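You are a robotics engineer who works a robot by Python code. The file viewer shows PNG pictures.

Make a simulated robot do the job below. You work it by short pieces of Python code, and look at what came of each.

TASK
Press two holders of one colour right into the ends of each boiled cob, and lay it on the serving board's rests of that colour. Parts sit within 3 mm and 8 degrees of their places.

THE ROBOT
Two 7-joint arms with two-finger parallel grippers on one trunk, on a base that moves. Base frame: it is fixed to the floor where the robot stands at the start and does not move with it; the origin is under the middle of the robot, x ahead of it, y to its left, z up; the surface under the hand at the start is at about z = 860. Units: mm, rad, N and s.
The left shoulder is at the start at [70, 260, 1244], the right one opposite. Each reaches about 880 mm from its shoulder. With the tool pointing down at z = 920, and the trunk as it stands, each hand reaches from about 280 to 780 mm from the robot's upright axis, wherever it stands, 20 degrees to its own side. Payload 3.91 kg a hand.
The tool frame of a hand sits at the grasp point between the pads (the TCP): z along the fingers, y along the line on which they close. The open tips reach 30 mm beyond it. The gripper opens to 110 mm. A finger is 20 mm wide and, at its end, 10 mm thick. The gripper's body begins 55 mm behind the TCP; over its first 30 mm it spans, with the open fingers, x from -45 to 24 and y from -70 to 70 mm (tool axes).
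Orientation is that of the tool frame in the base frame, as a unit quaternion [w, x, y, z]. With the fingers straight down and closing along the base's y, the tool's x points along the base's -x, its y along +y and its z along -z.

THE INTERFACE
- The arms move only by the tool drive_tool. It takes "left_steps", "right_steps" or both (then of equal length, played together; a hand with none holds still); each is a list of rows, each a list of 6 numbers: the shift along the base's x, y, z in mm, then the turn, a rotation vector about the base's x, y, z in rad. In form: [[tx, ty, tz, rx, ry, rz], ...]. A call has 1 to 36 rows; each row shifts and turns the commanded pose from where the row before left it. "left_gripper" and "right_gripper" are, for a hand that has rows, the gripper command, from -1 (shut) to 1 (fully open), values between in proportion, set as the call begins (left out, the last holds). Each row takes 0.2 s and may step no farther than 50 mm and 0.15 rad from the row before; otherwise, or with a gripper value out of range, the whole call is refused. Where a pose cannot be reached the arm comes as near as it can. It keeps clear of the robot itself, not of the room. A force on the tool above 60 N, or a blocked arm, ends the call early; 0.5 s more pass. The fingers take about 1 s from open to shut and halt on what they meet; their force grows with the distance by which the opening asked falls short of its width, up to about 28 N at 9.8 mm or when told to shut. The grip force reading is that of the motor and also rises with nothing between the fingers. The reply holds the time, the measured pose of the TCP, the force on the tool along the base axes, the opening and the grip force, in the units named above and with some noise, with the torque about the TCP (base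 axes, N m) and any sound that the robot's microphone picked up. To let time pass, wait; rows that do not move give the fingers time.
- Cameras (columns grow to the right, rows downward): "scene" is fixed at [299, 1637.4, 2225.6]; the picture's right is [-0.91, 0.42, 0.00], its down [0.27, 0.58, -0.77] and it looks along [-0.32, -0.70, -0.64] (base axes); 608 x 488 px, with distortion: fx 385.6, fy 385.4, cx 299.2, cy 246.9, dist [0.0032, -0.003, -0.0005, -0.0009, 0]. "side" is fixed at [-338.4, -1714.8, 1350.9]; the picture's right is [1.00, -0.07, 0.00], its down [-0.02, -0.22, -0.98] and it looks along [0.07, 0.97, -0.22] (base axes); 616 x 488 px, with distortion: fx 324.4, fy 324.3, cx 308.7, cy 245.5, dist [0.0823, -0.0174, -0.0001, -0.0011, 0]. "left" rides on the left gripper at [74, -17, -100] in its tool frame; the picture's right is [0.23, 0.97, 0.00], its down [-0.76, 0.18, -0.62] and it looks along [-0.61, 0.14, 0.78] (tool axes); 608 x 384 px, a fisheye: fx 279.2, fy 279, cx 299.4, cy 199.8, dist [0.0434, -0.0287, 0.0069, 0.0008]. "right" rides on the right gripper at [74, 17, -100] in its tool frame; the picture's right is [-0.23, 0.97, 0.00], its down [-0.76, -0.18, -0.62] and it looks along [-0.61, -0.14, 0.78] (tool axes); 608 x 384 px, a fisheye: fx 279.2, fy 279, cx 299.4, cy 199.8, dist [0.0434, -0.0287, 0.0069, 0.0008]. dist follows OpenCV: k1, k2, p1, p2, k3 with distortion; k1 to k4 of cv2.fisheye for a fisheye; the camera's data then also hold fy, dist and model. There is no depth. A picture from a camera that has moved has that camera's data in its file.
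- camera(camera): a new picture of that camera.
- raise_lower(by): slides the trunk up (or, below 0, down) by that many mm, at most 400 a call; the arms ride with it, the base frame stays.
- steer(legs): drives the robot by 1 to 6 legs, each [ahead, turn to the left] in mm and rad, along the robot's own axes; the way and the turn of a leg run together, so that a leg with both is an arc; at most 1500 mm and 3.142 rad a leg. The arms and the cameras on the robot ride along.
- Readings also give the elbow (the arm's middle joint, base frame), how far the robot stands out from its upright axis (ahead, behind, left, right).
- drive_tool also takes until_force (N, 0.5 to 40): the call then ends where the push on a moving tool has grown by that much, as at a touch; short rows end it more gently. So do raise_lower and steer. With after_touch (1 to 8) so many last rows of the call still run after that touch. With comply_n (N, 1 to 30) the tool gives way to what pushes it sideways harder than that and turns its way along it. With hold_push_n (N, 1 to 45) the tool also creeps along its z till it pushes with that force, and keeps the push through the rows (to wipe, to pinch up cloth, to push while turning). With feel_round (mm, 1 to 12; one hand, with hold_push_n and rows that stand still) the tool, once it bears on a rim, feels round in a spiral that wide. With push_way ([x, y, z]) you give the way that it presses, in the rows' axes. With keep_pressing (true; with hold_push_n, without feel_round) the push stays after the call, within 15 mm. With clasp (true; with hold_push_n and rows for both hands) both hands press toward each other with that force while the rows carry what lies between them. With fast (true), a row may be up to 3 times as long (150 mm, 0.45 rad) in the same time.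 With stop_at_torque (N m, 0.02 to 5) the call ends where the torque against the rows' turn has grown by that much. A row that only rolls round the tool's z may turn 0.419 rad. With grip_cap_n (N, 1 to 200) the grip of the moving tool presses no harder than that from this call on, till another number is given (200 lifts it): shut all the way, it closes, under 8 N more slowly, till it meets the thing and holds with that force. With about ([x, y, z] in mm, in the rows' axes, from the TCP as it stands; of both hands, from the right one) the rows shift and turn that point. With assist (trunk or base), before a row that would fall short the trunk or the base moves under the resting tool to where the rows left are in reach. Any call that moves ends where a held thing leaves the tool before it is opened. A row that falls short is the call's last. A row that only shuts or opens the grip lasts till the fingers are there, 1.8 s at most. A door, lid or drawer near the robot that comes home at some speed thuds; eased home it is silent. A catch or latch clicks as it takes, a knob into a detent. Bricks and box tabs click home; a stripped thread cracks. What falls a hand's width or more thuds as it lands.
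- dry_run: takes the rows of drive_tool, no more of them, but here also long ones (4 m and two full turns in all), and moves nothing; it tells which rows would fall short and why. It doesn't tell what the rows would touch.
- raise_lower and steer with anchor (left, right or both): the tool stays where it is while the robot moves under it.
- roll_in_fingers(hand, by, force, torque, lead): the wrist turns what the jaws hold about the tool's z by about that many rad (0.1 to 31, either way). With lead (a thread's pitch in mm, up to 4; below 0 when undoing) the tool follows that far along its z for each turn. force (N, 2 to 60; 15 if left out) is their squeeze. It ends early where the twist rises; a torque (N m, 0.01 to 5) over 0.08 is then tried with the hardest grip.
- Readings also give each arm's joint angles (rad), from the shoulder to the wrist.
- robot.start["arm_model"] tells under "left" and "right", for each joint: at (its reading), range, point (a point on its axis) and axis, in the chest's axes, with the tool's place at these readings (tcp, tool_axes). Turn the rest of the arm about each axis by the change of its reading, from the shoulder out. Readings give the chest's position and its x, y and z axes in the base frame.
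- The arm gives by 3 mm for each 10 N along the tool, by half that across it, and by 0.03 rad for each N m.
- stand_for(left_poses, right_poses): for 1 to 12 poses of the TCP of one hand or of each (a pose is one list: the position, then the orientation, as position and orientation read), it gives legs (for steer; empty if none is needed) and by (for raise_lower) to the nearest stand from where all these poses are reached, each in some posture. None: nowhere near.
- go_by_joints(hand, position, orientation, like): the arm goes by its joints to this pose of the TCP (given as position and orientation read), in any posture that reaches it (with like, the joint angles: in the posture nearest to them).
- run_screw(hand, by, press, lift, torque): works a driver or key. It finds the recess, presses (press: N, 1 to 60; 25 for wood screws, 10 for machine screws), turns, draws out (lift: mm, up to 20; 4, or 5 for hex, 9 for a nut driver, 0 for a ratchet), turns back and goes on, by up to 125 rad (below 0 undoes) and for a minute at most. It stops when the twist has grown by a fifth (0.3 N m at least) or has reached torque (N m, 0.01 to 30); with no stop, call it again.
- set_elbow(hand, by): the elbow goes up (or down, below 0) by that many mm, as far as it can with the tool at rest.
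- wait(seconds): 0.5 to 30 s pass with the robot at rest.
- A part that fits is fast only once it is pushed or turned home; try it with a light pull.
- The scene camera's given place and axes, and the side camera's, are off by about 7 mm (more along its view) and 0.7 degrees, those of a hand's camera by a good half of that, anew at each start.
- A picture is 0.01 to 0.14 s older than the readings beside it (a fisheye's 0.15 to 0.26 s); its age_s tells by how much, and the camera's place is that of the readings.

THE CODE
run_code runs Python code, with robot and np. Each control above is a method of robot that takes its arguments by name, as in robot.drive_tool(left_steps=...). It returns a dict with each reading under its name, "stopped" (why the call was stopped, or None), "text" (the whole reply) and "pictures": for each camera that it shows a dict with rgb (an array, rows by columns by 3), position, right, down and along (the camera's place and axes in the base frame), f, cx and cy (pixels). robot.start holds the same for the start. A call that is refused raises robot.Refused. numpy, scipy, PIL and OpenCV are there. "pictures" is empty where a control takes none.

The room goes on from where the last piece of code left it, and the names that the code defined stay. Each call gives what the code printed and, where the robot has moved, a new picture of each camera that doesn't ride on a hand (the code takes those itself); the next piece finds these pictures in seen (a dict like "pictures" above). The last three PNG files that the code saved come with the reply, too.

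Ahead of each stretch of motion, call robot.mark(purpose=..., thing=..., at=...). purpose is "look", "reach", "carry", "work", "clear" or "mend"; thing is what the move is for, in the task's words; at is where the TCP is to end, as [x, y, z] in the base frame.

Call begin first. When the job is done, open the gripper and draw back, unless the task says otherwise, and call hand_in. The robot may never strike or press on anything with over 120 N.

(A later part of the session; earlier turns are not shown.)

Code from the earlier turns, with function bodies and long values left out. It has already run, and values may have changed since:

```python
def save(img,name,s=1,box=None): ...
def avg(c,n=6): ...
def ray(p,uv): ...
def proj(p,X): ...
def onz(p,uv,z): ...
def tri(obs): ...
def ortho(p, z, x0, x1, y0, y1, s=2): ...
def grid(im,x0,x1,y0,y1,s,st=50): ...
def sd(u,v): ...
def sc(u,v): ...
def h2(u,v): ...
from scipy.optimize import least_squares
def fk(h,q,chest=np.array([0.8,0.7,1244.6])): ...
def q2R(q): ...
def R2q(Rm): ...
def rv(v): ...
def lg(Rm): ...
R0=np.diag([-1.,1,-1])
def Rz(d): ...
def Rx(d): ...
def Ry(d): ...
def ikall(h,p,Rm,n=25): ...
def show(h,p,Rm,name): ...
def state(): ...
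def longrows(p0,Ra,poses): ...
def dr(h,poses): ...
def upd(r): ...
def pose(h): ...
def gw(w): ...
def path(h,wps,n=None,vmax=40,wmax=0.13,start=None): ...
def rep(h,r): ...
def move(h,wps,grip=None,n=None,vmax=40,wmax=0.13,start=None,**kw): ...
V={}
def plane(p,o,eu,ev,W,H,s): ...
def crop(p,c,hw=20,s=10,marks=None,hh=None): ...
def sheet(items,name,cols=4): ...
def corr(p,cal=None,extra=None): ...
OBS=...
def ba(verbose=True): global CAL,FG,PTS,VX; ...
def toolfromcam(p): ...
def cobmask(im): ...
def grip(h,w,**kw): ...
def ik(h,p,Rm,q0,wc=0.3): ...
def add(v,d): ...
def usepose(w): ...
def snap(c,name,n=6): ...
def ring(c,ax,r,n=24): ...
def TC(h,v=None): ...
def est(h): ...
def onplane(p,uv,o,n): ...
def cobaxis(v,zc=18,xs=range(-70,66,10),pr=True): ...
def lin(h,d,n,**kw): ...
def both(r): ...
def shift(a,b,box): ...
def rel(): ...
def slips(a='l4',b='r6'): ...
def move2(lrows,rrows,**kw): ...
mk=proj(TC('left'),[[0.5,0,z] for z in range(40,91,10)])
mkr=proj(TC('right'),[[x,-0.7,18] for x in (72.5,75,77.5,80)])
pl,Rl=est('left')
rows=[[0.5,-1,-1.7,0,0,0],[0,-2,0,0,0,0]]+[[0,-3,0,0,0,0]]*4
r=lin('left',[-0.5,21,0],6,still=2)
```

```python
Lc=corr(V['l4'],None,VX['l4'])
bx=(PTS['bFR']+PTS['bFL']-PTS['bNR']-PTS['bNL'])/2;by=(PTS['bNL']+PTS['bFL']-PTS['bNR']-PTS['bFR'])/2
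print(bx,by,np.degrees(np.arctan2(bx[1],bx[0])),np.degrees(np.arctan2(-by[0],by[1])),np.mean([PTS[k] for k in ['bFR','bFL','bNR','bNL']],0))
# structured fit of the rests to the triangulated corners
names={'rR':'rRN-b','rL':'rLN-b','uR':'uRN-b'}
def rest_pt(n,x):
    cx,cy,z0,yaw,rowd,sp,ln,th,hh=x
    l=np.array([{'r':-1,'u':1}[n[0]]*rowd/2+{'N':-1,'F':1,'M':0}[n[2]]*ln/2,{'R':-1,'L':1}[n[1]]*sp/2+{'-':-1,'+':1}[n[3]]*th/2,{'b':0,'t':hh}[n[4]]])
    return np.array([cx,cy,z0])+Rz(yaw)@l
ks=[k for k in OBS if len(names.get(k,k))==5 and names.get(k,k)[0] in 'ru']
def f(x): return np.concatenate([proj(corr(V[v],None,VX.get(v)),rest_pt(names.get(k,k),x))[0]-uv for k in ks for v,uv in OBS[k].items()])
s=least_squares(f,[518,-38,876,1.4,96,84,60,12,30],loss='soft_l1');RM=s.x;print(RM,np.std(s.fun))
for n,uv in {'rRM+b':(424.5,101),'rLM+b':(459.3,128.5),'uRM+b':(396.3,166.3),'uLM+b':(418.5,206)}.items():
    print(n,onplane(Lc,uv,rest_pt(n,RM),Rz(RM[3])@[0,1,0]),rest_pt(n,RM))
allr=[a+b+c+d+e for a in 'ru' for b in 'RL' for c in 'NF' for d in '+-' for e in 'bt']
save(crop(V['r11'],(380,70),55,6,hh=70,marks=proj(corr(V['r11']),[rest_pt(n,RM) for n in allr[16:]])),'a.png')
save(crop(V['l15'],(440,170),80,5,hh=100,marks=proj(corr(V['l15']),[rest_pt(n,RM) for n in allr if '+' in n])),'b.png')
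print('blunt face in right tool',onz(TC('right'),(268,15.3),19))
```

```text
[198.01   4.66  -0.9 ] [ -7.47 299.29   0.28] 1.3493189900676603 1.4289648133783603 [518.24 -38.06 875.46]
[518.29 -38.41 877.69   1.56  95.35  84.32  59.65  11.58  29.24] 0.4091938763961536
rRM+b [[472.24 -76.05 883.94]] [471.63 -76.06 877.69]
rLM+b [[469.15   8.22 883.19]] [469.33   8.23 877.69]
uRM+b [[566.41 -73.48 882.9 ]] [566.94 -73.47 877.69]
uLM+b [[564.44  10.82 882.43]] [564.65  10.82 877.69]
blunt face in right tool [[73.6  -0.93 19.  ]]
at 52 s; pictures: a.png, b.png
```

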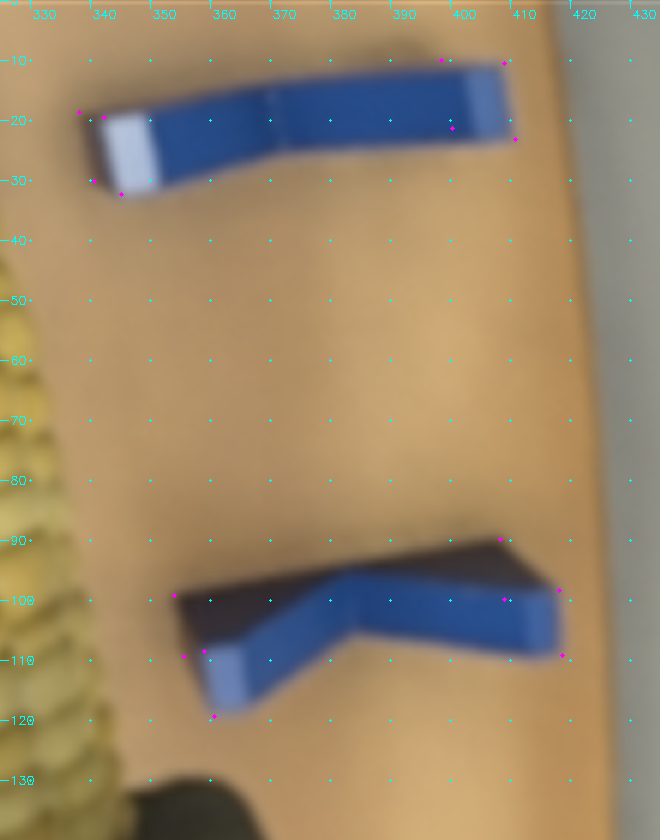

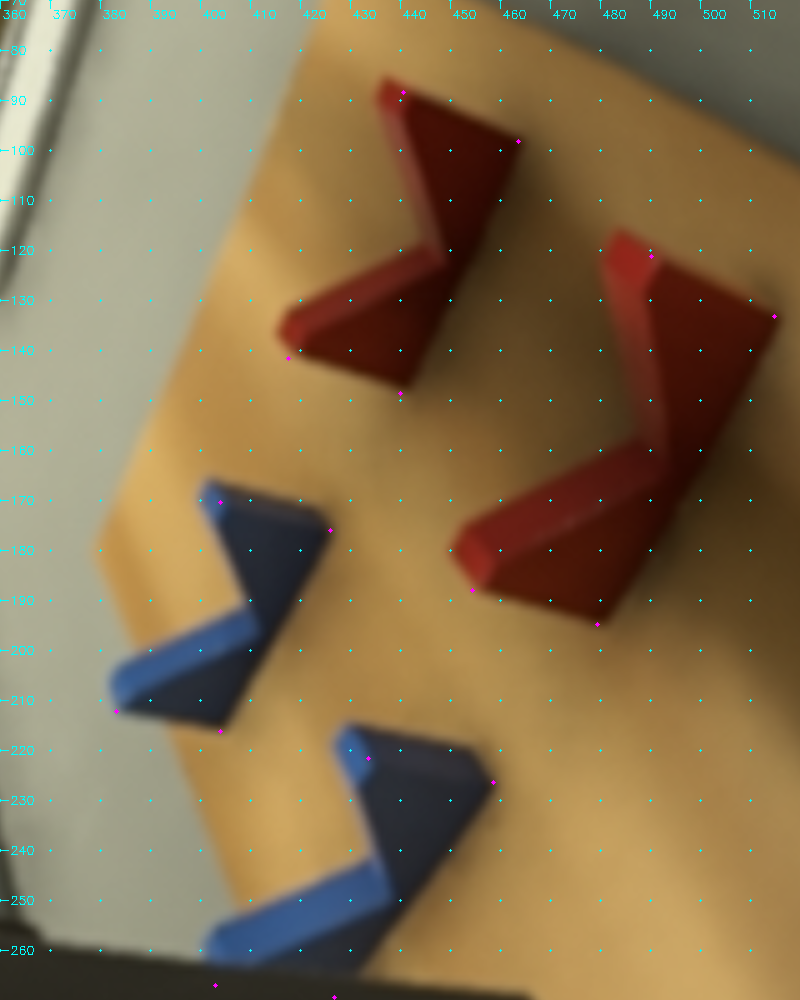

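```python
robot.mark(purpose='clear',thing='second red holder',at=[491,122,1037])
r=grip('left',34)
Z2=[[0]*6]*2
H2=np.array([617.0,241.7,928.])
pl,Rl=est('left');pr_,Rr=est('right')
RP=Rx(1.5)@Rz(-89)@R0
lr=path('left',[(pl+[0,30,0],Rl),(pl+[0,58,0],Rl),([550,200,1028],Rx(-45)@R0),(H2+[0,0,62],R0)],vmax=32,start=(pl,Rl))
rr=[[0]*6]*4+path('right',[([473,-33,985],RP),([470.7,-30.9,941],RP)],start=(pr_,Rr),n=9)
robot.mark(purpose='carry',thing='cob with red holders',at=[470.7,-30.9,931])
r=move2(lr,rr)
snap('left','l16');snap('right','r12');print(est('left')[0],est('right')[0],np.degrees(lg(est('right')[1]@RP.T)),shift('r11','r12',(245,30,320,90)))
save(crop(V['r12'],(340,130),190,3,hh=130,marks=proj(corr(V['r12']),[rest_pt(n,RM) for n in allr if n[4]=='t'])),'a.png')
save(V['l16']['rgb'],'b.png',2)
```

```text
left t 53.0 stop None p [ 491.    63.9 1035.1] F [-0.3, 0.1, -0.1] T [0.03, 0.02, 0.04] w 33.6 gf 0.0 q [1.002, 0.784, -1.381, 1.84, -0.155, 0.518, 2.63]
   extra {'left_mean force': [0.51, -1.47, -0.48], 'right_mean force': [-0.21, 1.12, -1.6], "left joints allow a turn about the tool's z of": [5.934, -0.349]}
t 56.5 stop: None {}
   left [618.3, 241.4, 990.3] F [-0.3, 0.2, 0.1] T [0.01, -0.03, 0.03] w 33.6
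   right [471.6, -30.8, 942.4] F [-0.6, 0.2, -2.3] T [0.01, 0.0, 0.02] w 42.5
[618.52 241.12 991.  ] [472.02 -31.   942.28] [-0.06 -0.13  0.  ] (np.float64(0.2), np.float64(-0.2), 0.97)
at 57 s; pictures: scene, side, a.png, b.png
```

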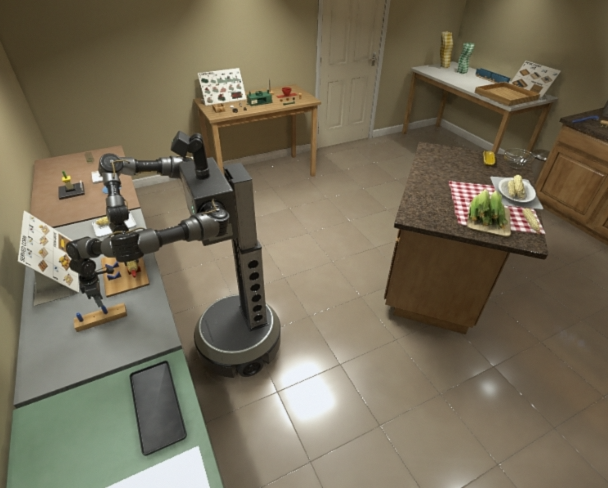

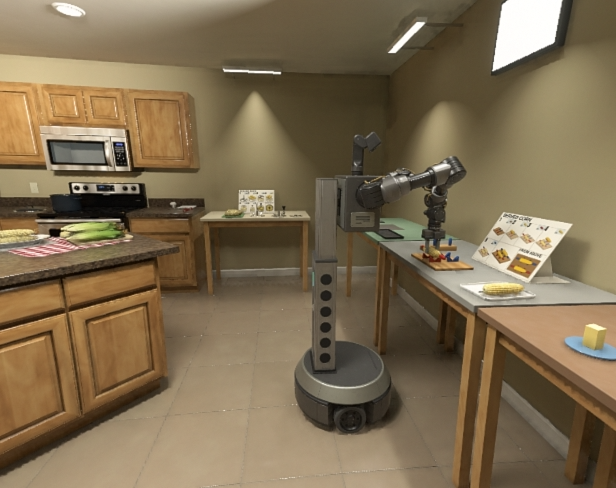

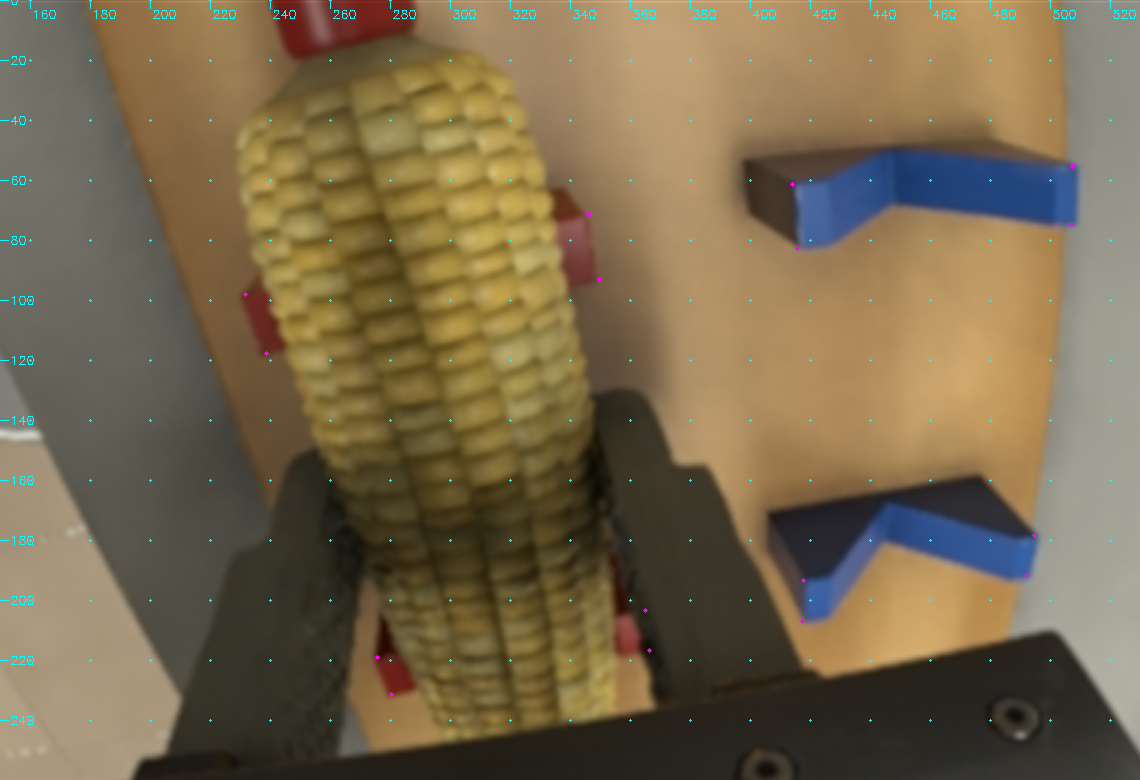

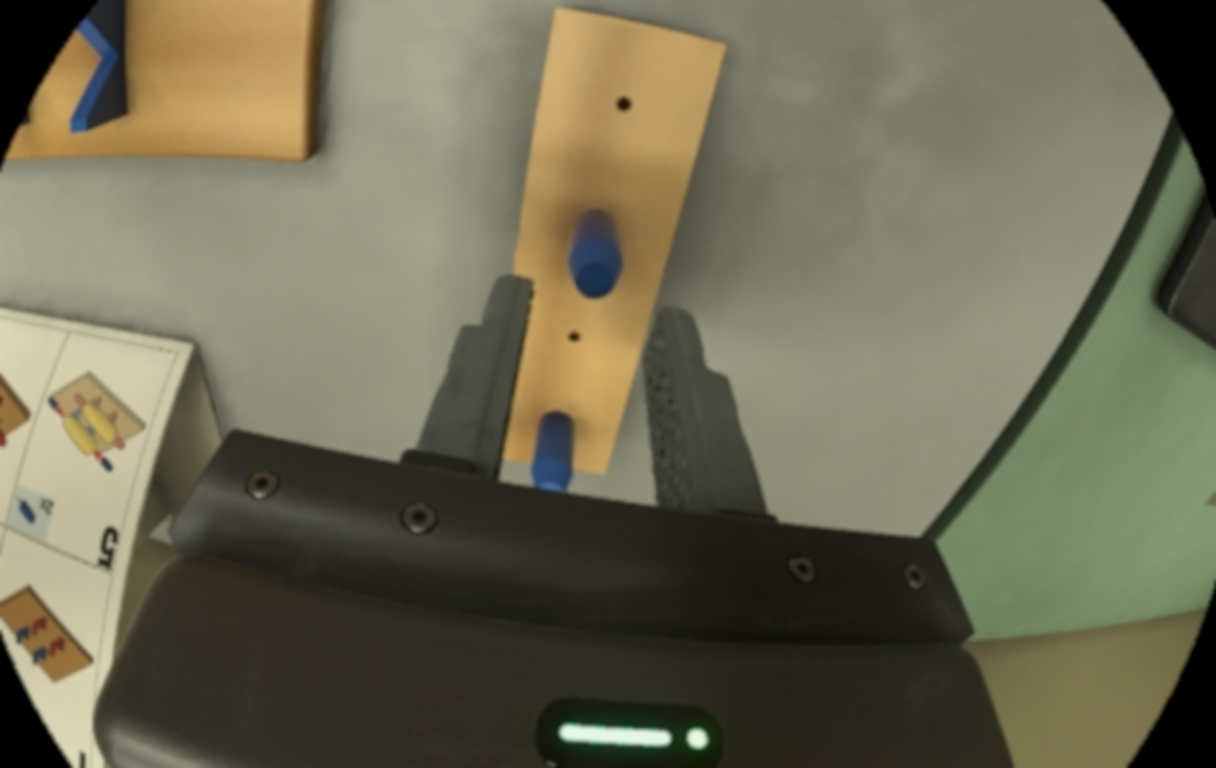

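```python
def rowc(c): return (rest_pt(c+'RM-b',RM)+rest_pt(c+'LM+b',RM))/2
pr_,Rr=est('right');cc=pr_+Rr@[-9.3,-0.3,18.3];d=rowc('r')-cc;print(cc,rowc('r'),d)
robot.mark(purpose='carry',thing='cob with red holders',at=[pr_[0]+d[0],pr_[1]+d[1],931])
rows=[[d[0]/2,d[1]/2,-3,0,0,0]]*2+[[0,0,-1.5,0,0,0]]*8
r=upd(robot.drive_tool(right_steps=rows,until_force=3));both(r)
snap('right','r13');pr_,Rr=est('right');print(pr_,pr_+Rr@[-9.3,-0.3,18.3],shift('r12','r13',(245,30,320,90)))
save(crop(V['r13'],(340,130),190,3,hh=130,marks=proj(corr(V['r13']),[rest_pt(n,RM) for n in allr if n[4]=='t'])),'a.png')
```

```text
[471.93 -39.85 923.76] [470.64 -39.7  877.69] [ -1.29   0.14 -46.07]
t 58.2 stop: stopped in row 6 (right hand): the force on the tool changed by as much as was asked; the commanded pose now lies on the row's line, as far along as the tool got {'stopped in row 6 (right hand)': "the force on the tool changed by as much as was asked; the commanded pose now lies on the row's line, as far along as the tool got"}
   left [617.8, 241.3, 989.9] F [0.0, 0.0, -0.1] T [-0.02, -0.01, 0.01] w 33.6
   right [471.1, -29.3, 931.9] F [-0.2, 1.1, -1.7] T [-0.02, 0.02, 0.0] w 42.5
[469.9  -30.24 932.79] [469.79 -39.08 914.26] (np.float64(0.1), np.float64(-0.1), 0.99)
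at 58 s; pictures: scene, side, a.png
```

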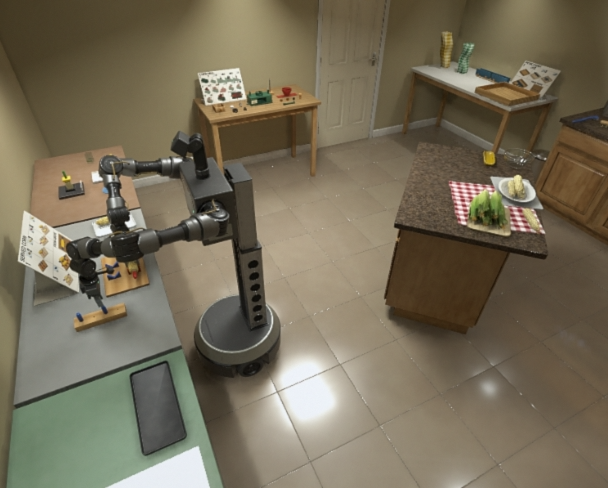

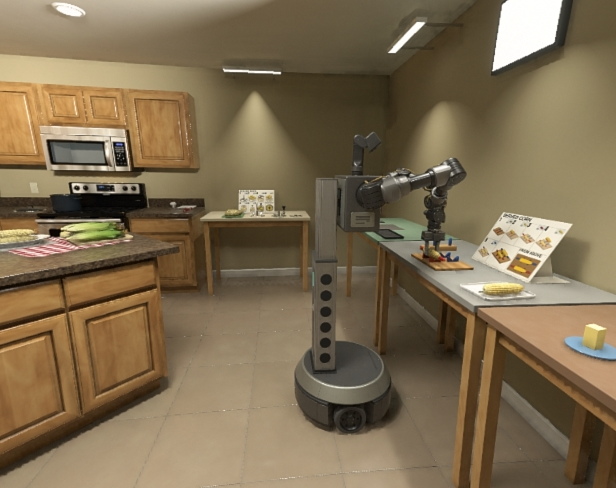

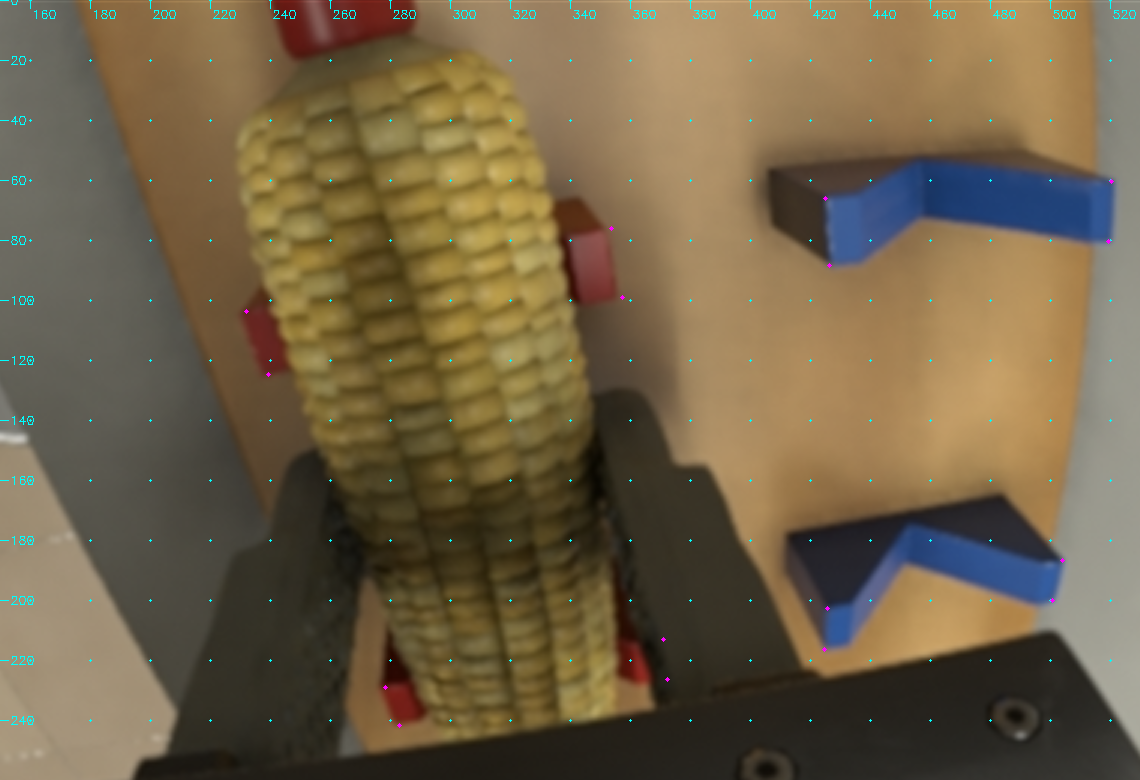

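```python
r=lin('right',[0.4,-0.9,-0.7],1)
robot.mark(purpose='clear',thing='cob with red holders',at=[471,-31,1000])
r=grip('right',62)
snap('right','r14');print(shift('r13','r14',(245,30,320,90)),shift('r13','r14',(298,200,345,235)),shift('r13','r14',(400,45,525,95)))
pr_,Rr=est('right')
r=move('right',[(pr_+[0,0,70],Rz(-89)@R0)],vmax=25,start=(pr_,Rr))
snap('right','r15')
b=(410,630,-190,110)
save(np.vstack([grid(ortho(corr(V[k]),912,*b,3),*b,3,20)[200:] for k in ['r14','r15']]),'a.png')
save(V['r15']['rgb'],'b.png',2)
```

```text
t 58.7 stop: None {}
   left [618.0, 240.8, 989.3] F [0.1, 0.6, -0.4] T [0.04, 0.0, -0.04] w 33.6
   right [471.2, -29.4, 931.9] F [-1.2, 1.4, 1.4] T [0.09, 0.01, 0.06] w 42.5
right t 59.5 stop None p [469.7 -32.1 931.9] F [-0.5, -0.8, -1.2] T [0.0, 0.01, -0.02] w 62.3 gf 0.0 q [1.888, -0.031, -2.239, 1.782, -0.824, 0.175, -1.386]
   extra {'left_mean force': [-0.16, 0.0, -0.17], 'right_mean force': [-0.58, 0.17, -0.22], "right joints allow a turn about the tool's z of": [4.538, -1.745]}
(np.float64(-2.6), np.float64(4.4), 0.91) (np.float64(-2.6), np.float64(1.4), 0.87) (np.float64(-0.6), np.float64(-0.1), 0.99)
right t 60.7 stop None p [ 471.2  -31.9 1001. ] F [0.6, -0.1, 0.1] T [0.01, -0.01, -0.02] w 62.3 gf 0.0 q [2.026, -0.009, -2.162, 1.82, -0.888, 0.305, -1.363]
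   extra {"right joints allow a turn about the tool's z of": [4.363, -1.745]}
   err [ 1.41  0.22 -1.34] [0.16 0.   0.13]
at 61 s; pictures: scene, side, a.png, b.png
```

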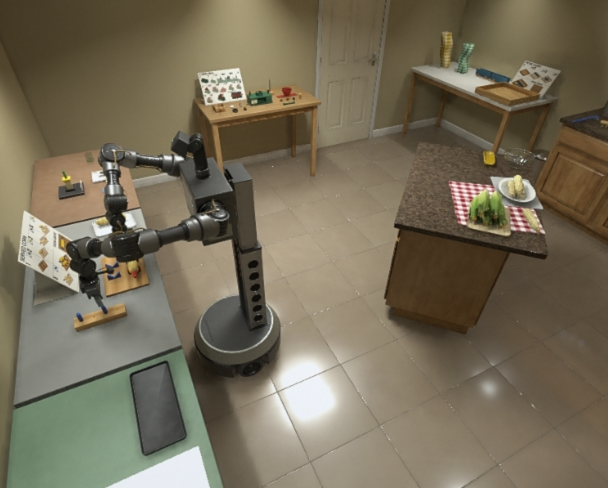

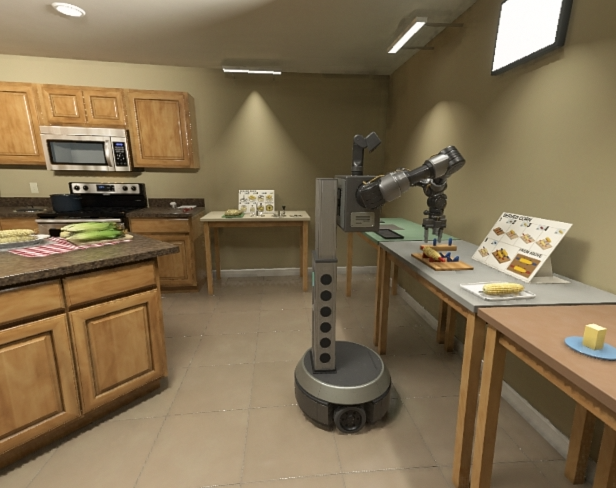

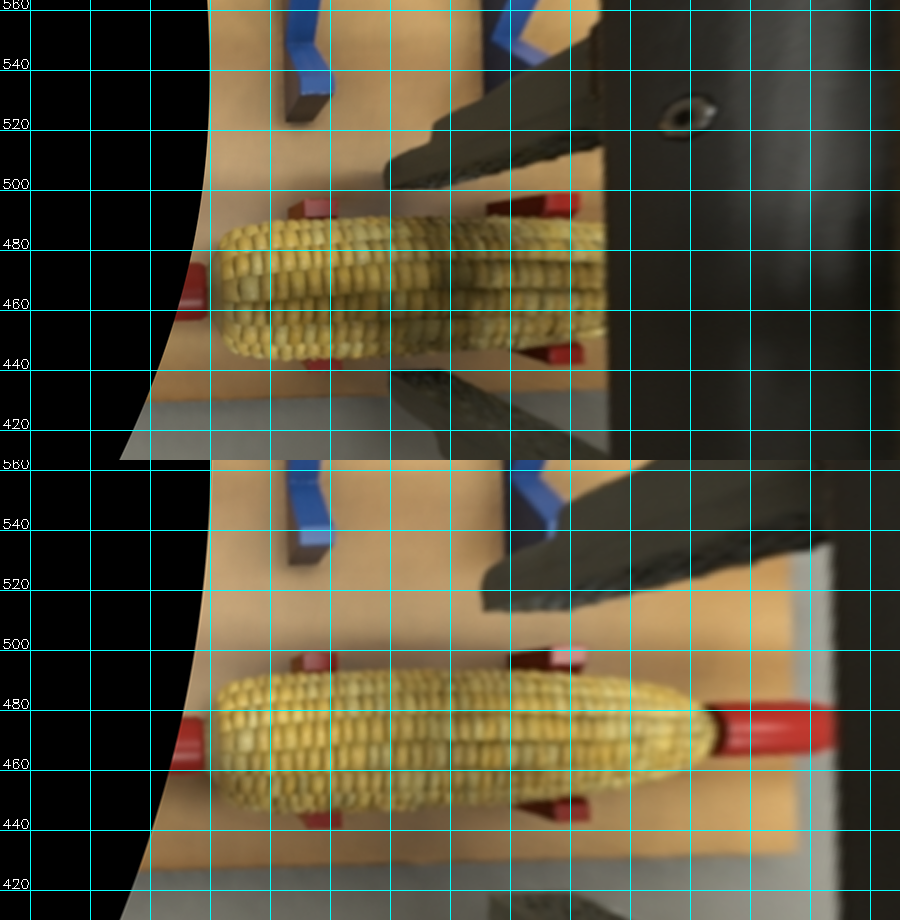

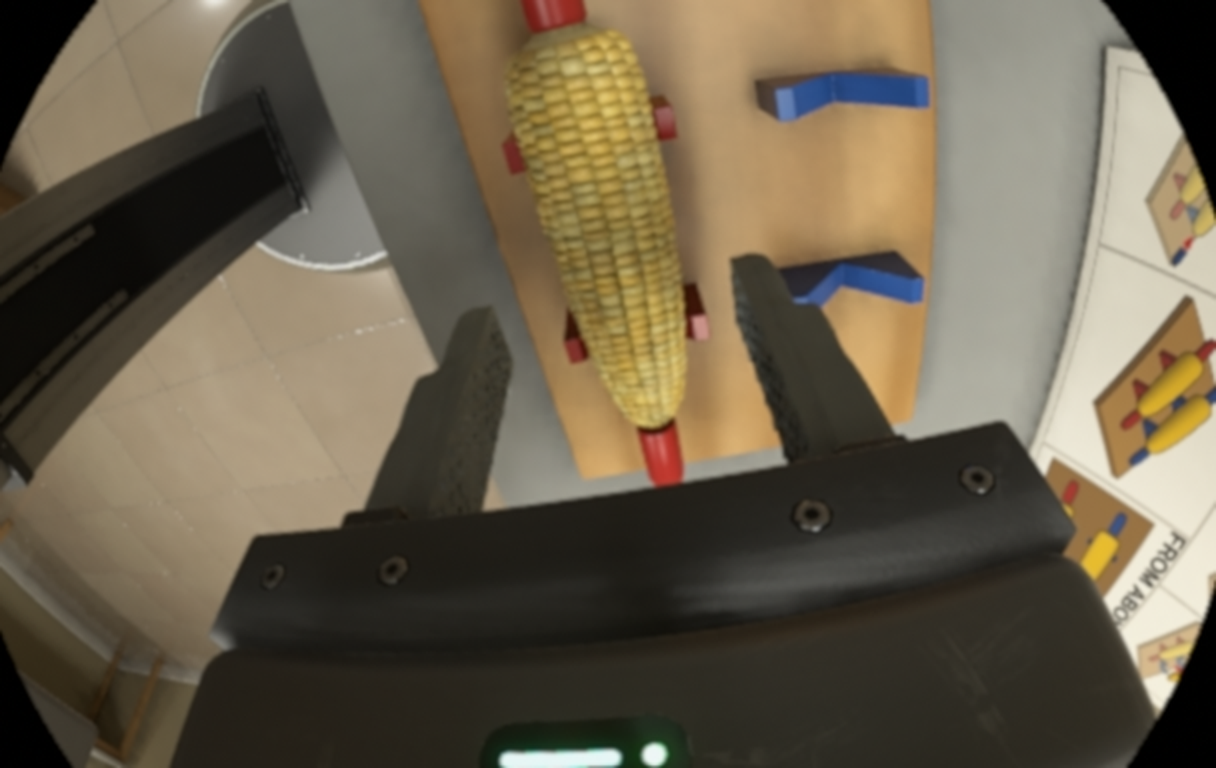

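```python
p=corr(V['r15']);mk=proj(p,[rest_pt(n,RM) for n in allr if n[4]=='t'])
save(crop(V['r15'],(295,45),55,12,hh=45,marks=mk),'a.png')
save(crop(V['r15'],(320,195),45,10,hh=55,marks=mk),'b.png')
save(crop(V['r15'],(420,95),55,8,hh=65,marks=mk),'c.png')
print({n:m.round(1).tolist() for n,m in zip([n for n in allr if n[4]=='t'],mk)})
```

```text
{'rRN+t': [281.2, 168.9], 'rRN-t': [284.7, 180.1], 'rRF+t': [352.0, 155.3], 'rRF-t': [353.7, 167.2], 'rLN+t': [250.4, 70.8], 'rLN-t': [255.1, 85.8], 'rLF+t': [334.3, 51.5], 'rLF-t': [337.4, 67.4], 'uRN+t': [394.3, 147.9], 'uRN-t': [394.9, 159.9], 'uRF+t': [459.3, 137.5], 'uRF-t': [458.4, 149.2], 'uLN+t': [384.7, 43.6], 'uLN-t': [386.8, 59.5], 'uLF+t': [460.6, 37.3], 'uLF-t': [461.2, 52.3]}
at 61 s; pictures: a.png, b.png, c.png
```

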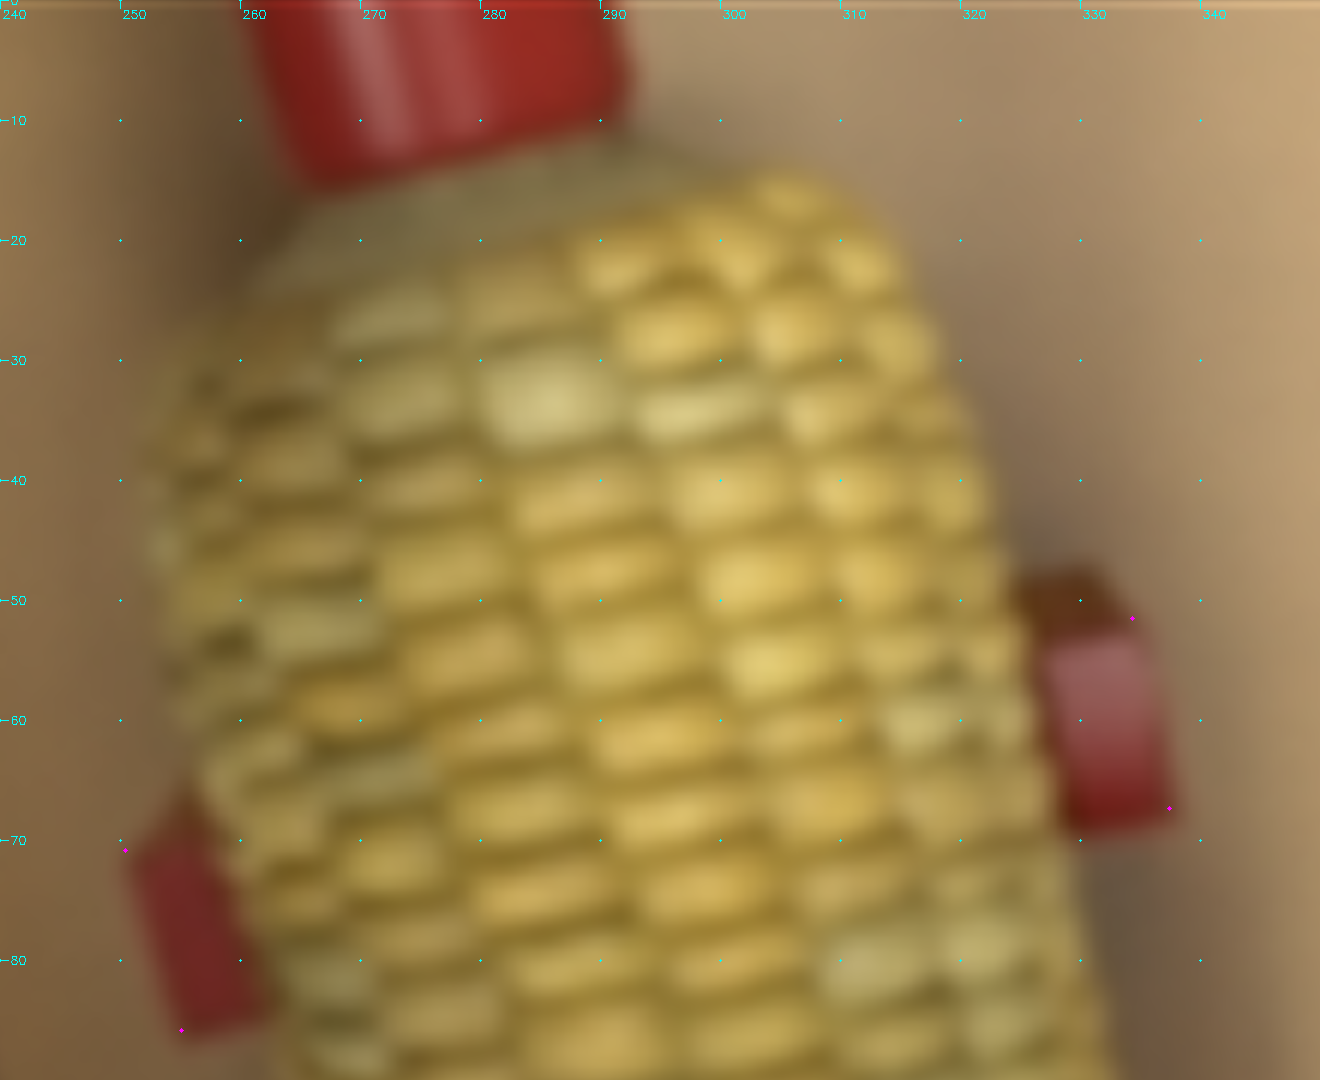

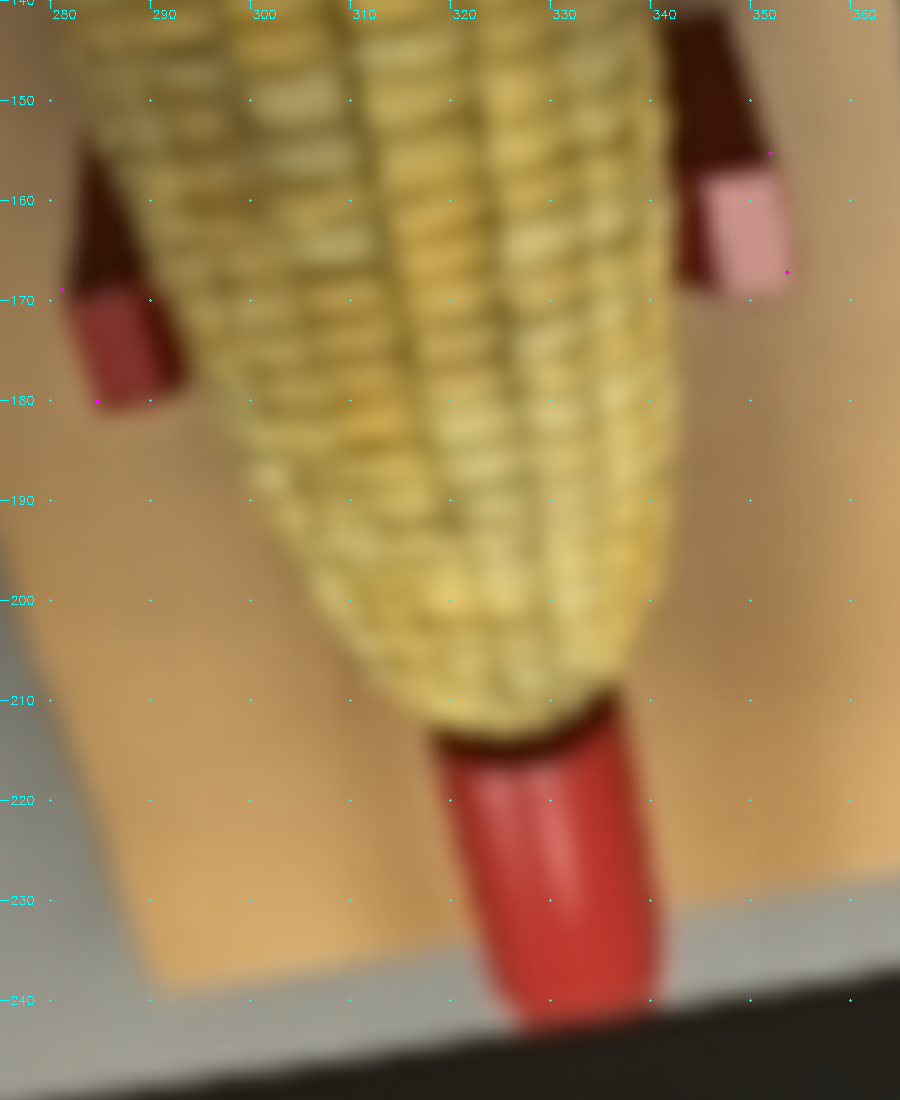

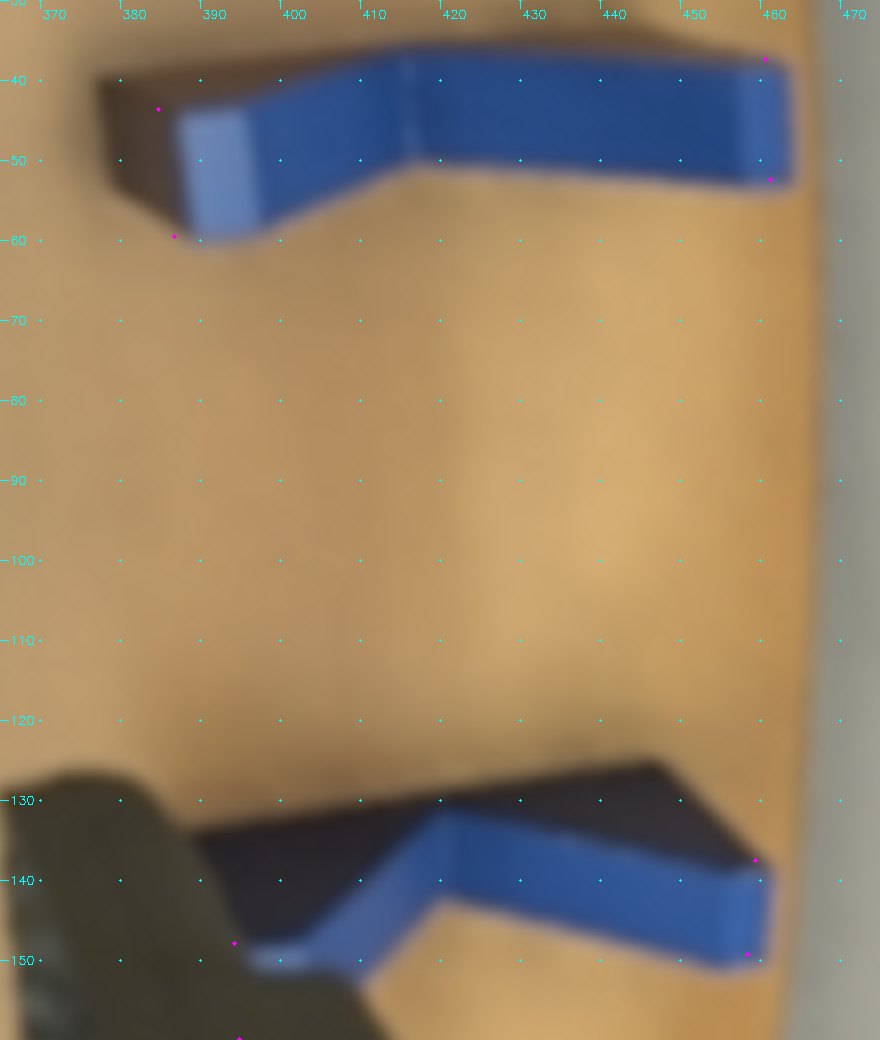

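```python
o15={'rLN+t':(250.5,71),'rLN-t':(255.2,87.5),'rLF+t':(335,52.3),'rLF-t':(338.5,68.5),'rLF+b':(330.8,46.7),'rRN+t':(281.8,170),'rRN-t':(285.2,182),'rRF+t':(352.5,156.7),'rRF-t':(354.5,168.8),'rRF+b':(347.7,140.5),'uLN+t':(386.8,44),'uLN-t':(389,60.3),'uLN+b':(376.5,39.7),'uLN-b':(378.7,53.5),'uLF+t':(463.7,38),'uLF-t':(464.3,53.8),'uRF+t':(461.8,138.5),'uRF-t':(460.8,150.7),'uRF+b':(447.3,124.8),'uRN+t':(396,148.5)}
def pnp(v,obs,M):
    def f(x): return np.r_[(proj(corr(V[v],None,x),[rest_pt(n,M) for n in obs])-np.array(list(obs.values()))).ravel()/0.4,x/np.array([2,2,2,5,5,5])]
    s=least_squares(f,np.zeros(6));print('pnp',s.x,'rms',0.4*np.std(s.fun[:-6]));return corr(V[v],None,s.x)
def toboard(X,M): return (np.array(X)-M[:3])@Rz(M[3])
for M in [RM,np.r_[RM[:2],877,RM[3],96,84,60,12,30],np.r_[RM[:2],877,RM[3],96,84.3,60,12,29.3]]:
    p=pnp('r15',o15,M)
    for za in [909,912]:
        print(za,'blunt',toboard(onz(p,(279,13.7),913+7),M),'tip top',toboard(onz(p,(327.7,216),za+8),M),'tip mid',toboard(onz(p,(327.2,210.8),za),M))
    print('corner',toboard(onz(p,(290.7,240),M[2]),M))
snap('side','side3');snap('scene','scene3');snap('left','l17')
ax=[rowc('r')+Rz(1.5)@[0,y,912-877.7] for y in (-130,-83,83,130)]
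sheet([crop(V['side3'],(435,255),25,12,marks=proj(corr(V['side3']),ax)),crop(V['scene3'],(130,265),25,12,marks=proj(corr(V['scene3']),ax))],'c.png',2)
```

```text
pnp [ 0.19 -2.88  1.79 -6.15 -2.92 -1.46] rms 0.3619812796528389
909 blunt [[-47.28  81.62  42.31]] tip top [[-47.91 -85.67  39.31]] tip mid [[-47.95 -86.45  31.31]]
912 blunt [[-47.28  81.62  42.31]] tip top [[-47.68 -82.97  42.31]] tip mid [[-47.72 -83.85  34.31]]
corner [[ -99.28 -148.68    0.  ]]
pnp [ 0.03 -0.95  1.69  1.69 -2.77 -2.53] rms 0.29440630815833563
909 blunt [[-47.63  81.66  43.  ]] tip top [[-48.02 -85.6   40.  ]] tip mid [[-48.04 -86.31  32.  ]]
912 blunt [[-47.63  81.66  43.  ]] tip top [[-47.79 -82.94  43.  ]] tip mid [[-47.82 -83.76  35.  ]]
corner [[ -99.31 -148.48    0.  ]]
pnp [-0.16 -1.99  1.78 -1.52 -2.27 -1.71] rms 0.2763895362969214
909 blunt [[-47.56  81.83  43.  ]] tip top [[-48.04 -85.28  40.  ]] tip mid [[-48.07 -86.03  32.  ]]
912 blunt [[-47.56  81.83  43.  ]] tip top [[-47.82 -82.61  43.  ]] tip mid [[-47.85 -83.46  35.  ]]
corner [[ -99.37 -148.46    0.  ]]
at 61 s; pictures: c.png
```

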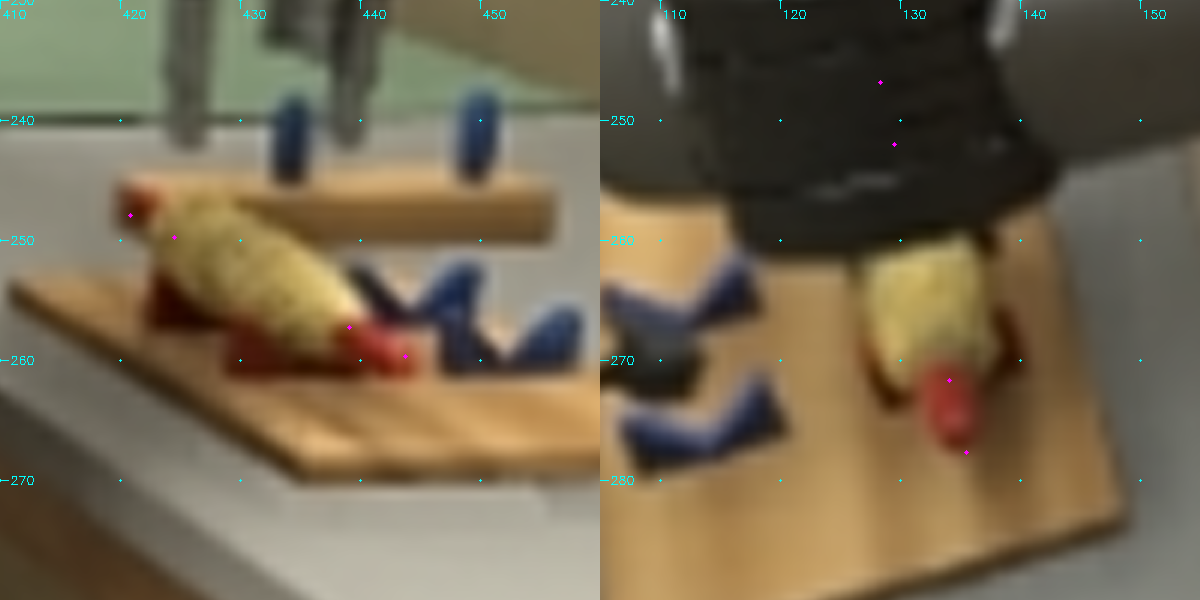

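```python
A2=Rz(-176.5)@R0
robot.mark(purpose='reach',thing='second boiled cob',at=[548,-517,906])
r=move('right',[([552,-517,985],A2)],vmax=42,start=est('right'))
snap('right','r16');print(est('right')[0])
b=(420,660,-580,-440)
save(np.hstack([grid(ortho(corr(V[k],None,VX.get(k)),888.5,*b,3),*b,3,20) for k in ['r16','r3','r2']]),'a.png')
save(V['r16']['rgb'],'b.png',2)
```

```text
right t 63.8 stop None p [ 551.  -517.2  983.9] F [0.7, 0.2, -0.1] T [-0.01, 0.01, 0.01] w 62.3 gf 0.1 q [1.925, 0.88, -2.267, 1.326, -1.216, 0.319, -1.206]
   extra {"right joints allow a turn about the tool's z of": [4.189, -1.92]}
   err [-1.  -0.2 -1.1] [ 0.11  0.23 -0.06]
[ 550.63 -517.21  984.54]
at 64 s; pictures: scene, side, a.png, b.png
```

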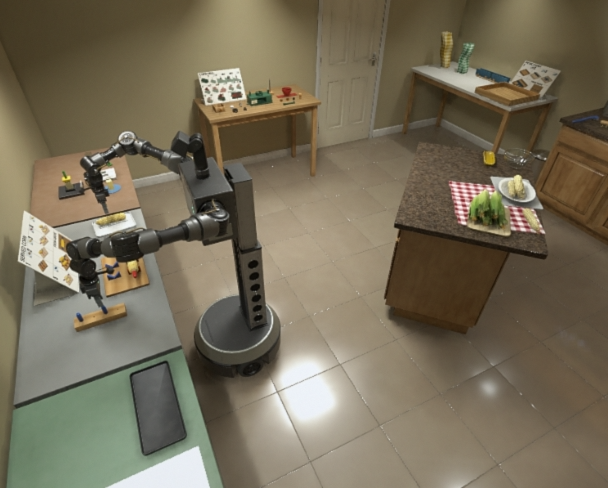

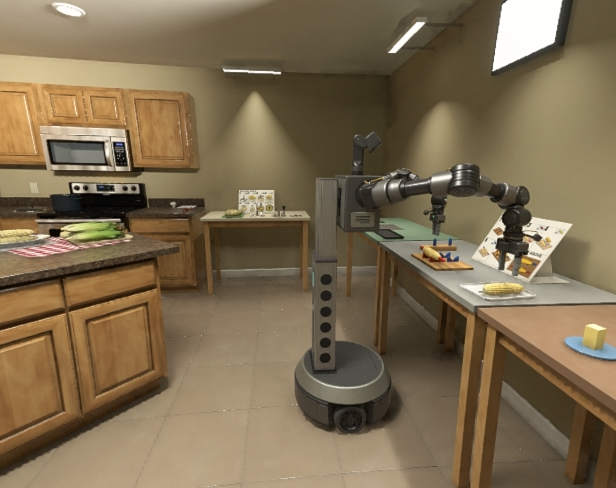

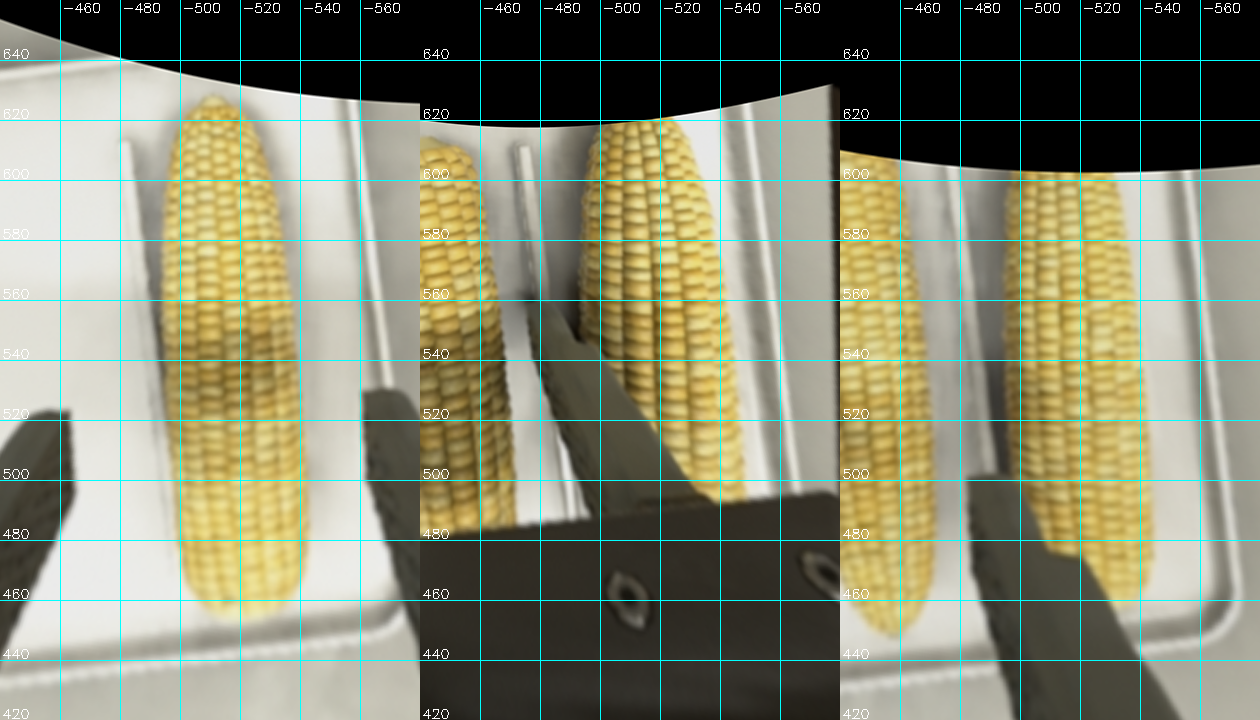

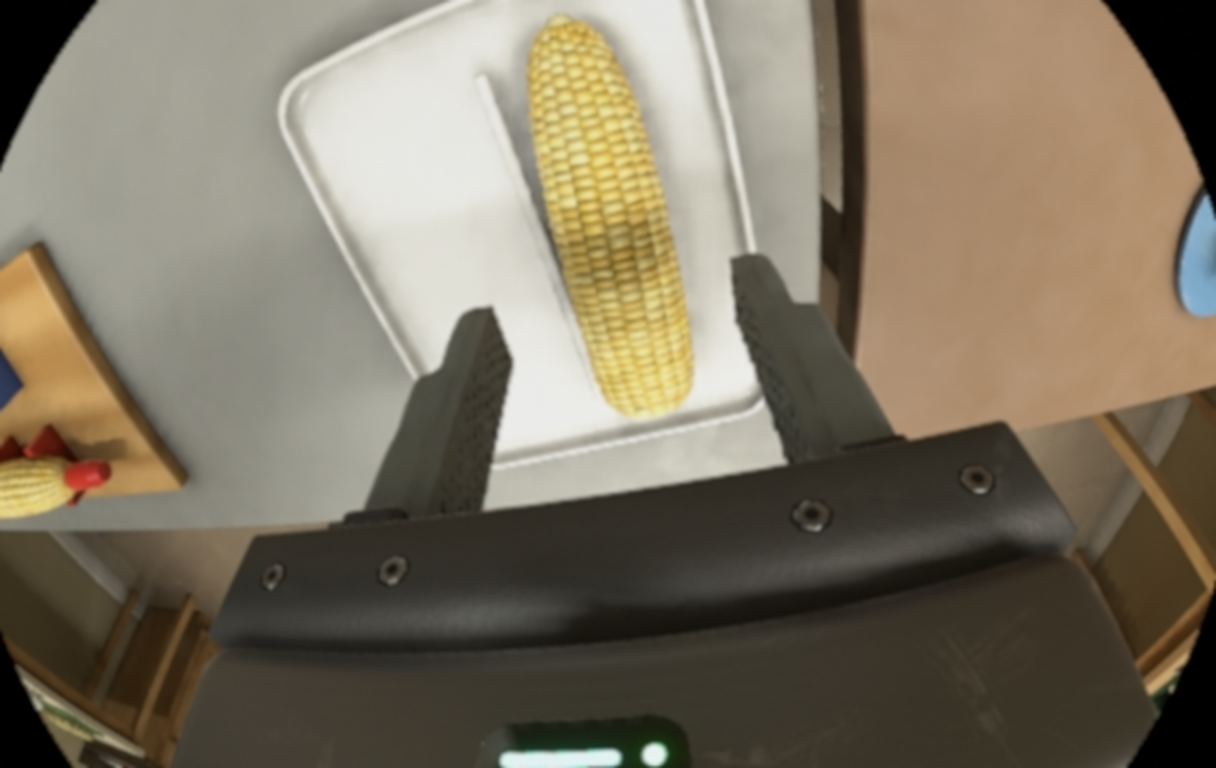

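```python
snap('left','l18');pl,Rl=est('left');sh=shift('l16','l18',(280,100,315,155));print(sh)
X=onz(corr(V['l18']),(296.8+sh[0],139.5+sh[1]),936.8)[0];print(X,pl)
pr_,Rr=est('right');A2=Rz(-176.3)@R0
rr=path('right',[([551.3,-516.5,906.5],A2)],start=(pr_,Rr),n=6)
lr=path('left',[([X[0],X[1],928.5],R0)],start=(pl,Rl),n=6)
robot.mark(purpose='reach',thing='second boiled cob (right hand) and blue holder (left hand)',at=[551.3,-516.5,906.5])
r=move2(lr,rr)
snap('left','l19');snap('right','r17');print(est('left')[0],est('right')[0])
mk=proj(TC('left'),np.vstack([ring([0,0,37.5],[0,0,1],8.5),ring([0,0,-8.5],[0,0,1],6.2)]))
save(crop(V['l19'],(290,190),70,5,marks=mk),'a.png')
save(cobaxis('r17',xs=range(-50,76,10)),'b.png')
```

```text
(np.float64(-0.6), np.float64(1.1), 1.0)
[617.96 241.29 936.8 ] [618.03 240.92 989.51]
t 65.5 stop: None {}
   left [616.6, 240.6, 928.1] F [-0.7, 0.8, 0.1] T [0.0, 0.04, -0.03] w 33.6
   right [552.6, -517.3, 906.5] F [-0.3, 0.1, 0.2] T [-0.02, 0.0, -0.01] w 62.3
[617.32 240.59 928.73] [ 552.22 -517.    906.19]
[[-50.   -40.   -30.   -20.   -10.     0.    10.    20.    30.    40.
   50.    60.    70.  ]
 [  0.62   0.88   0.62   0.5   -0.62  -0.5   -0.25   0.12  -0.25  -0.38
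   -0.25  -0.88  -0.5 ]
 [ 44.75  44.75  43.75  42.5   39.75  41.5   42.5   41.25  39.5   38.25
   34.    29.25  19.5 ]]
at 66 s; pictures: scene, side, a.png, b.png
```

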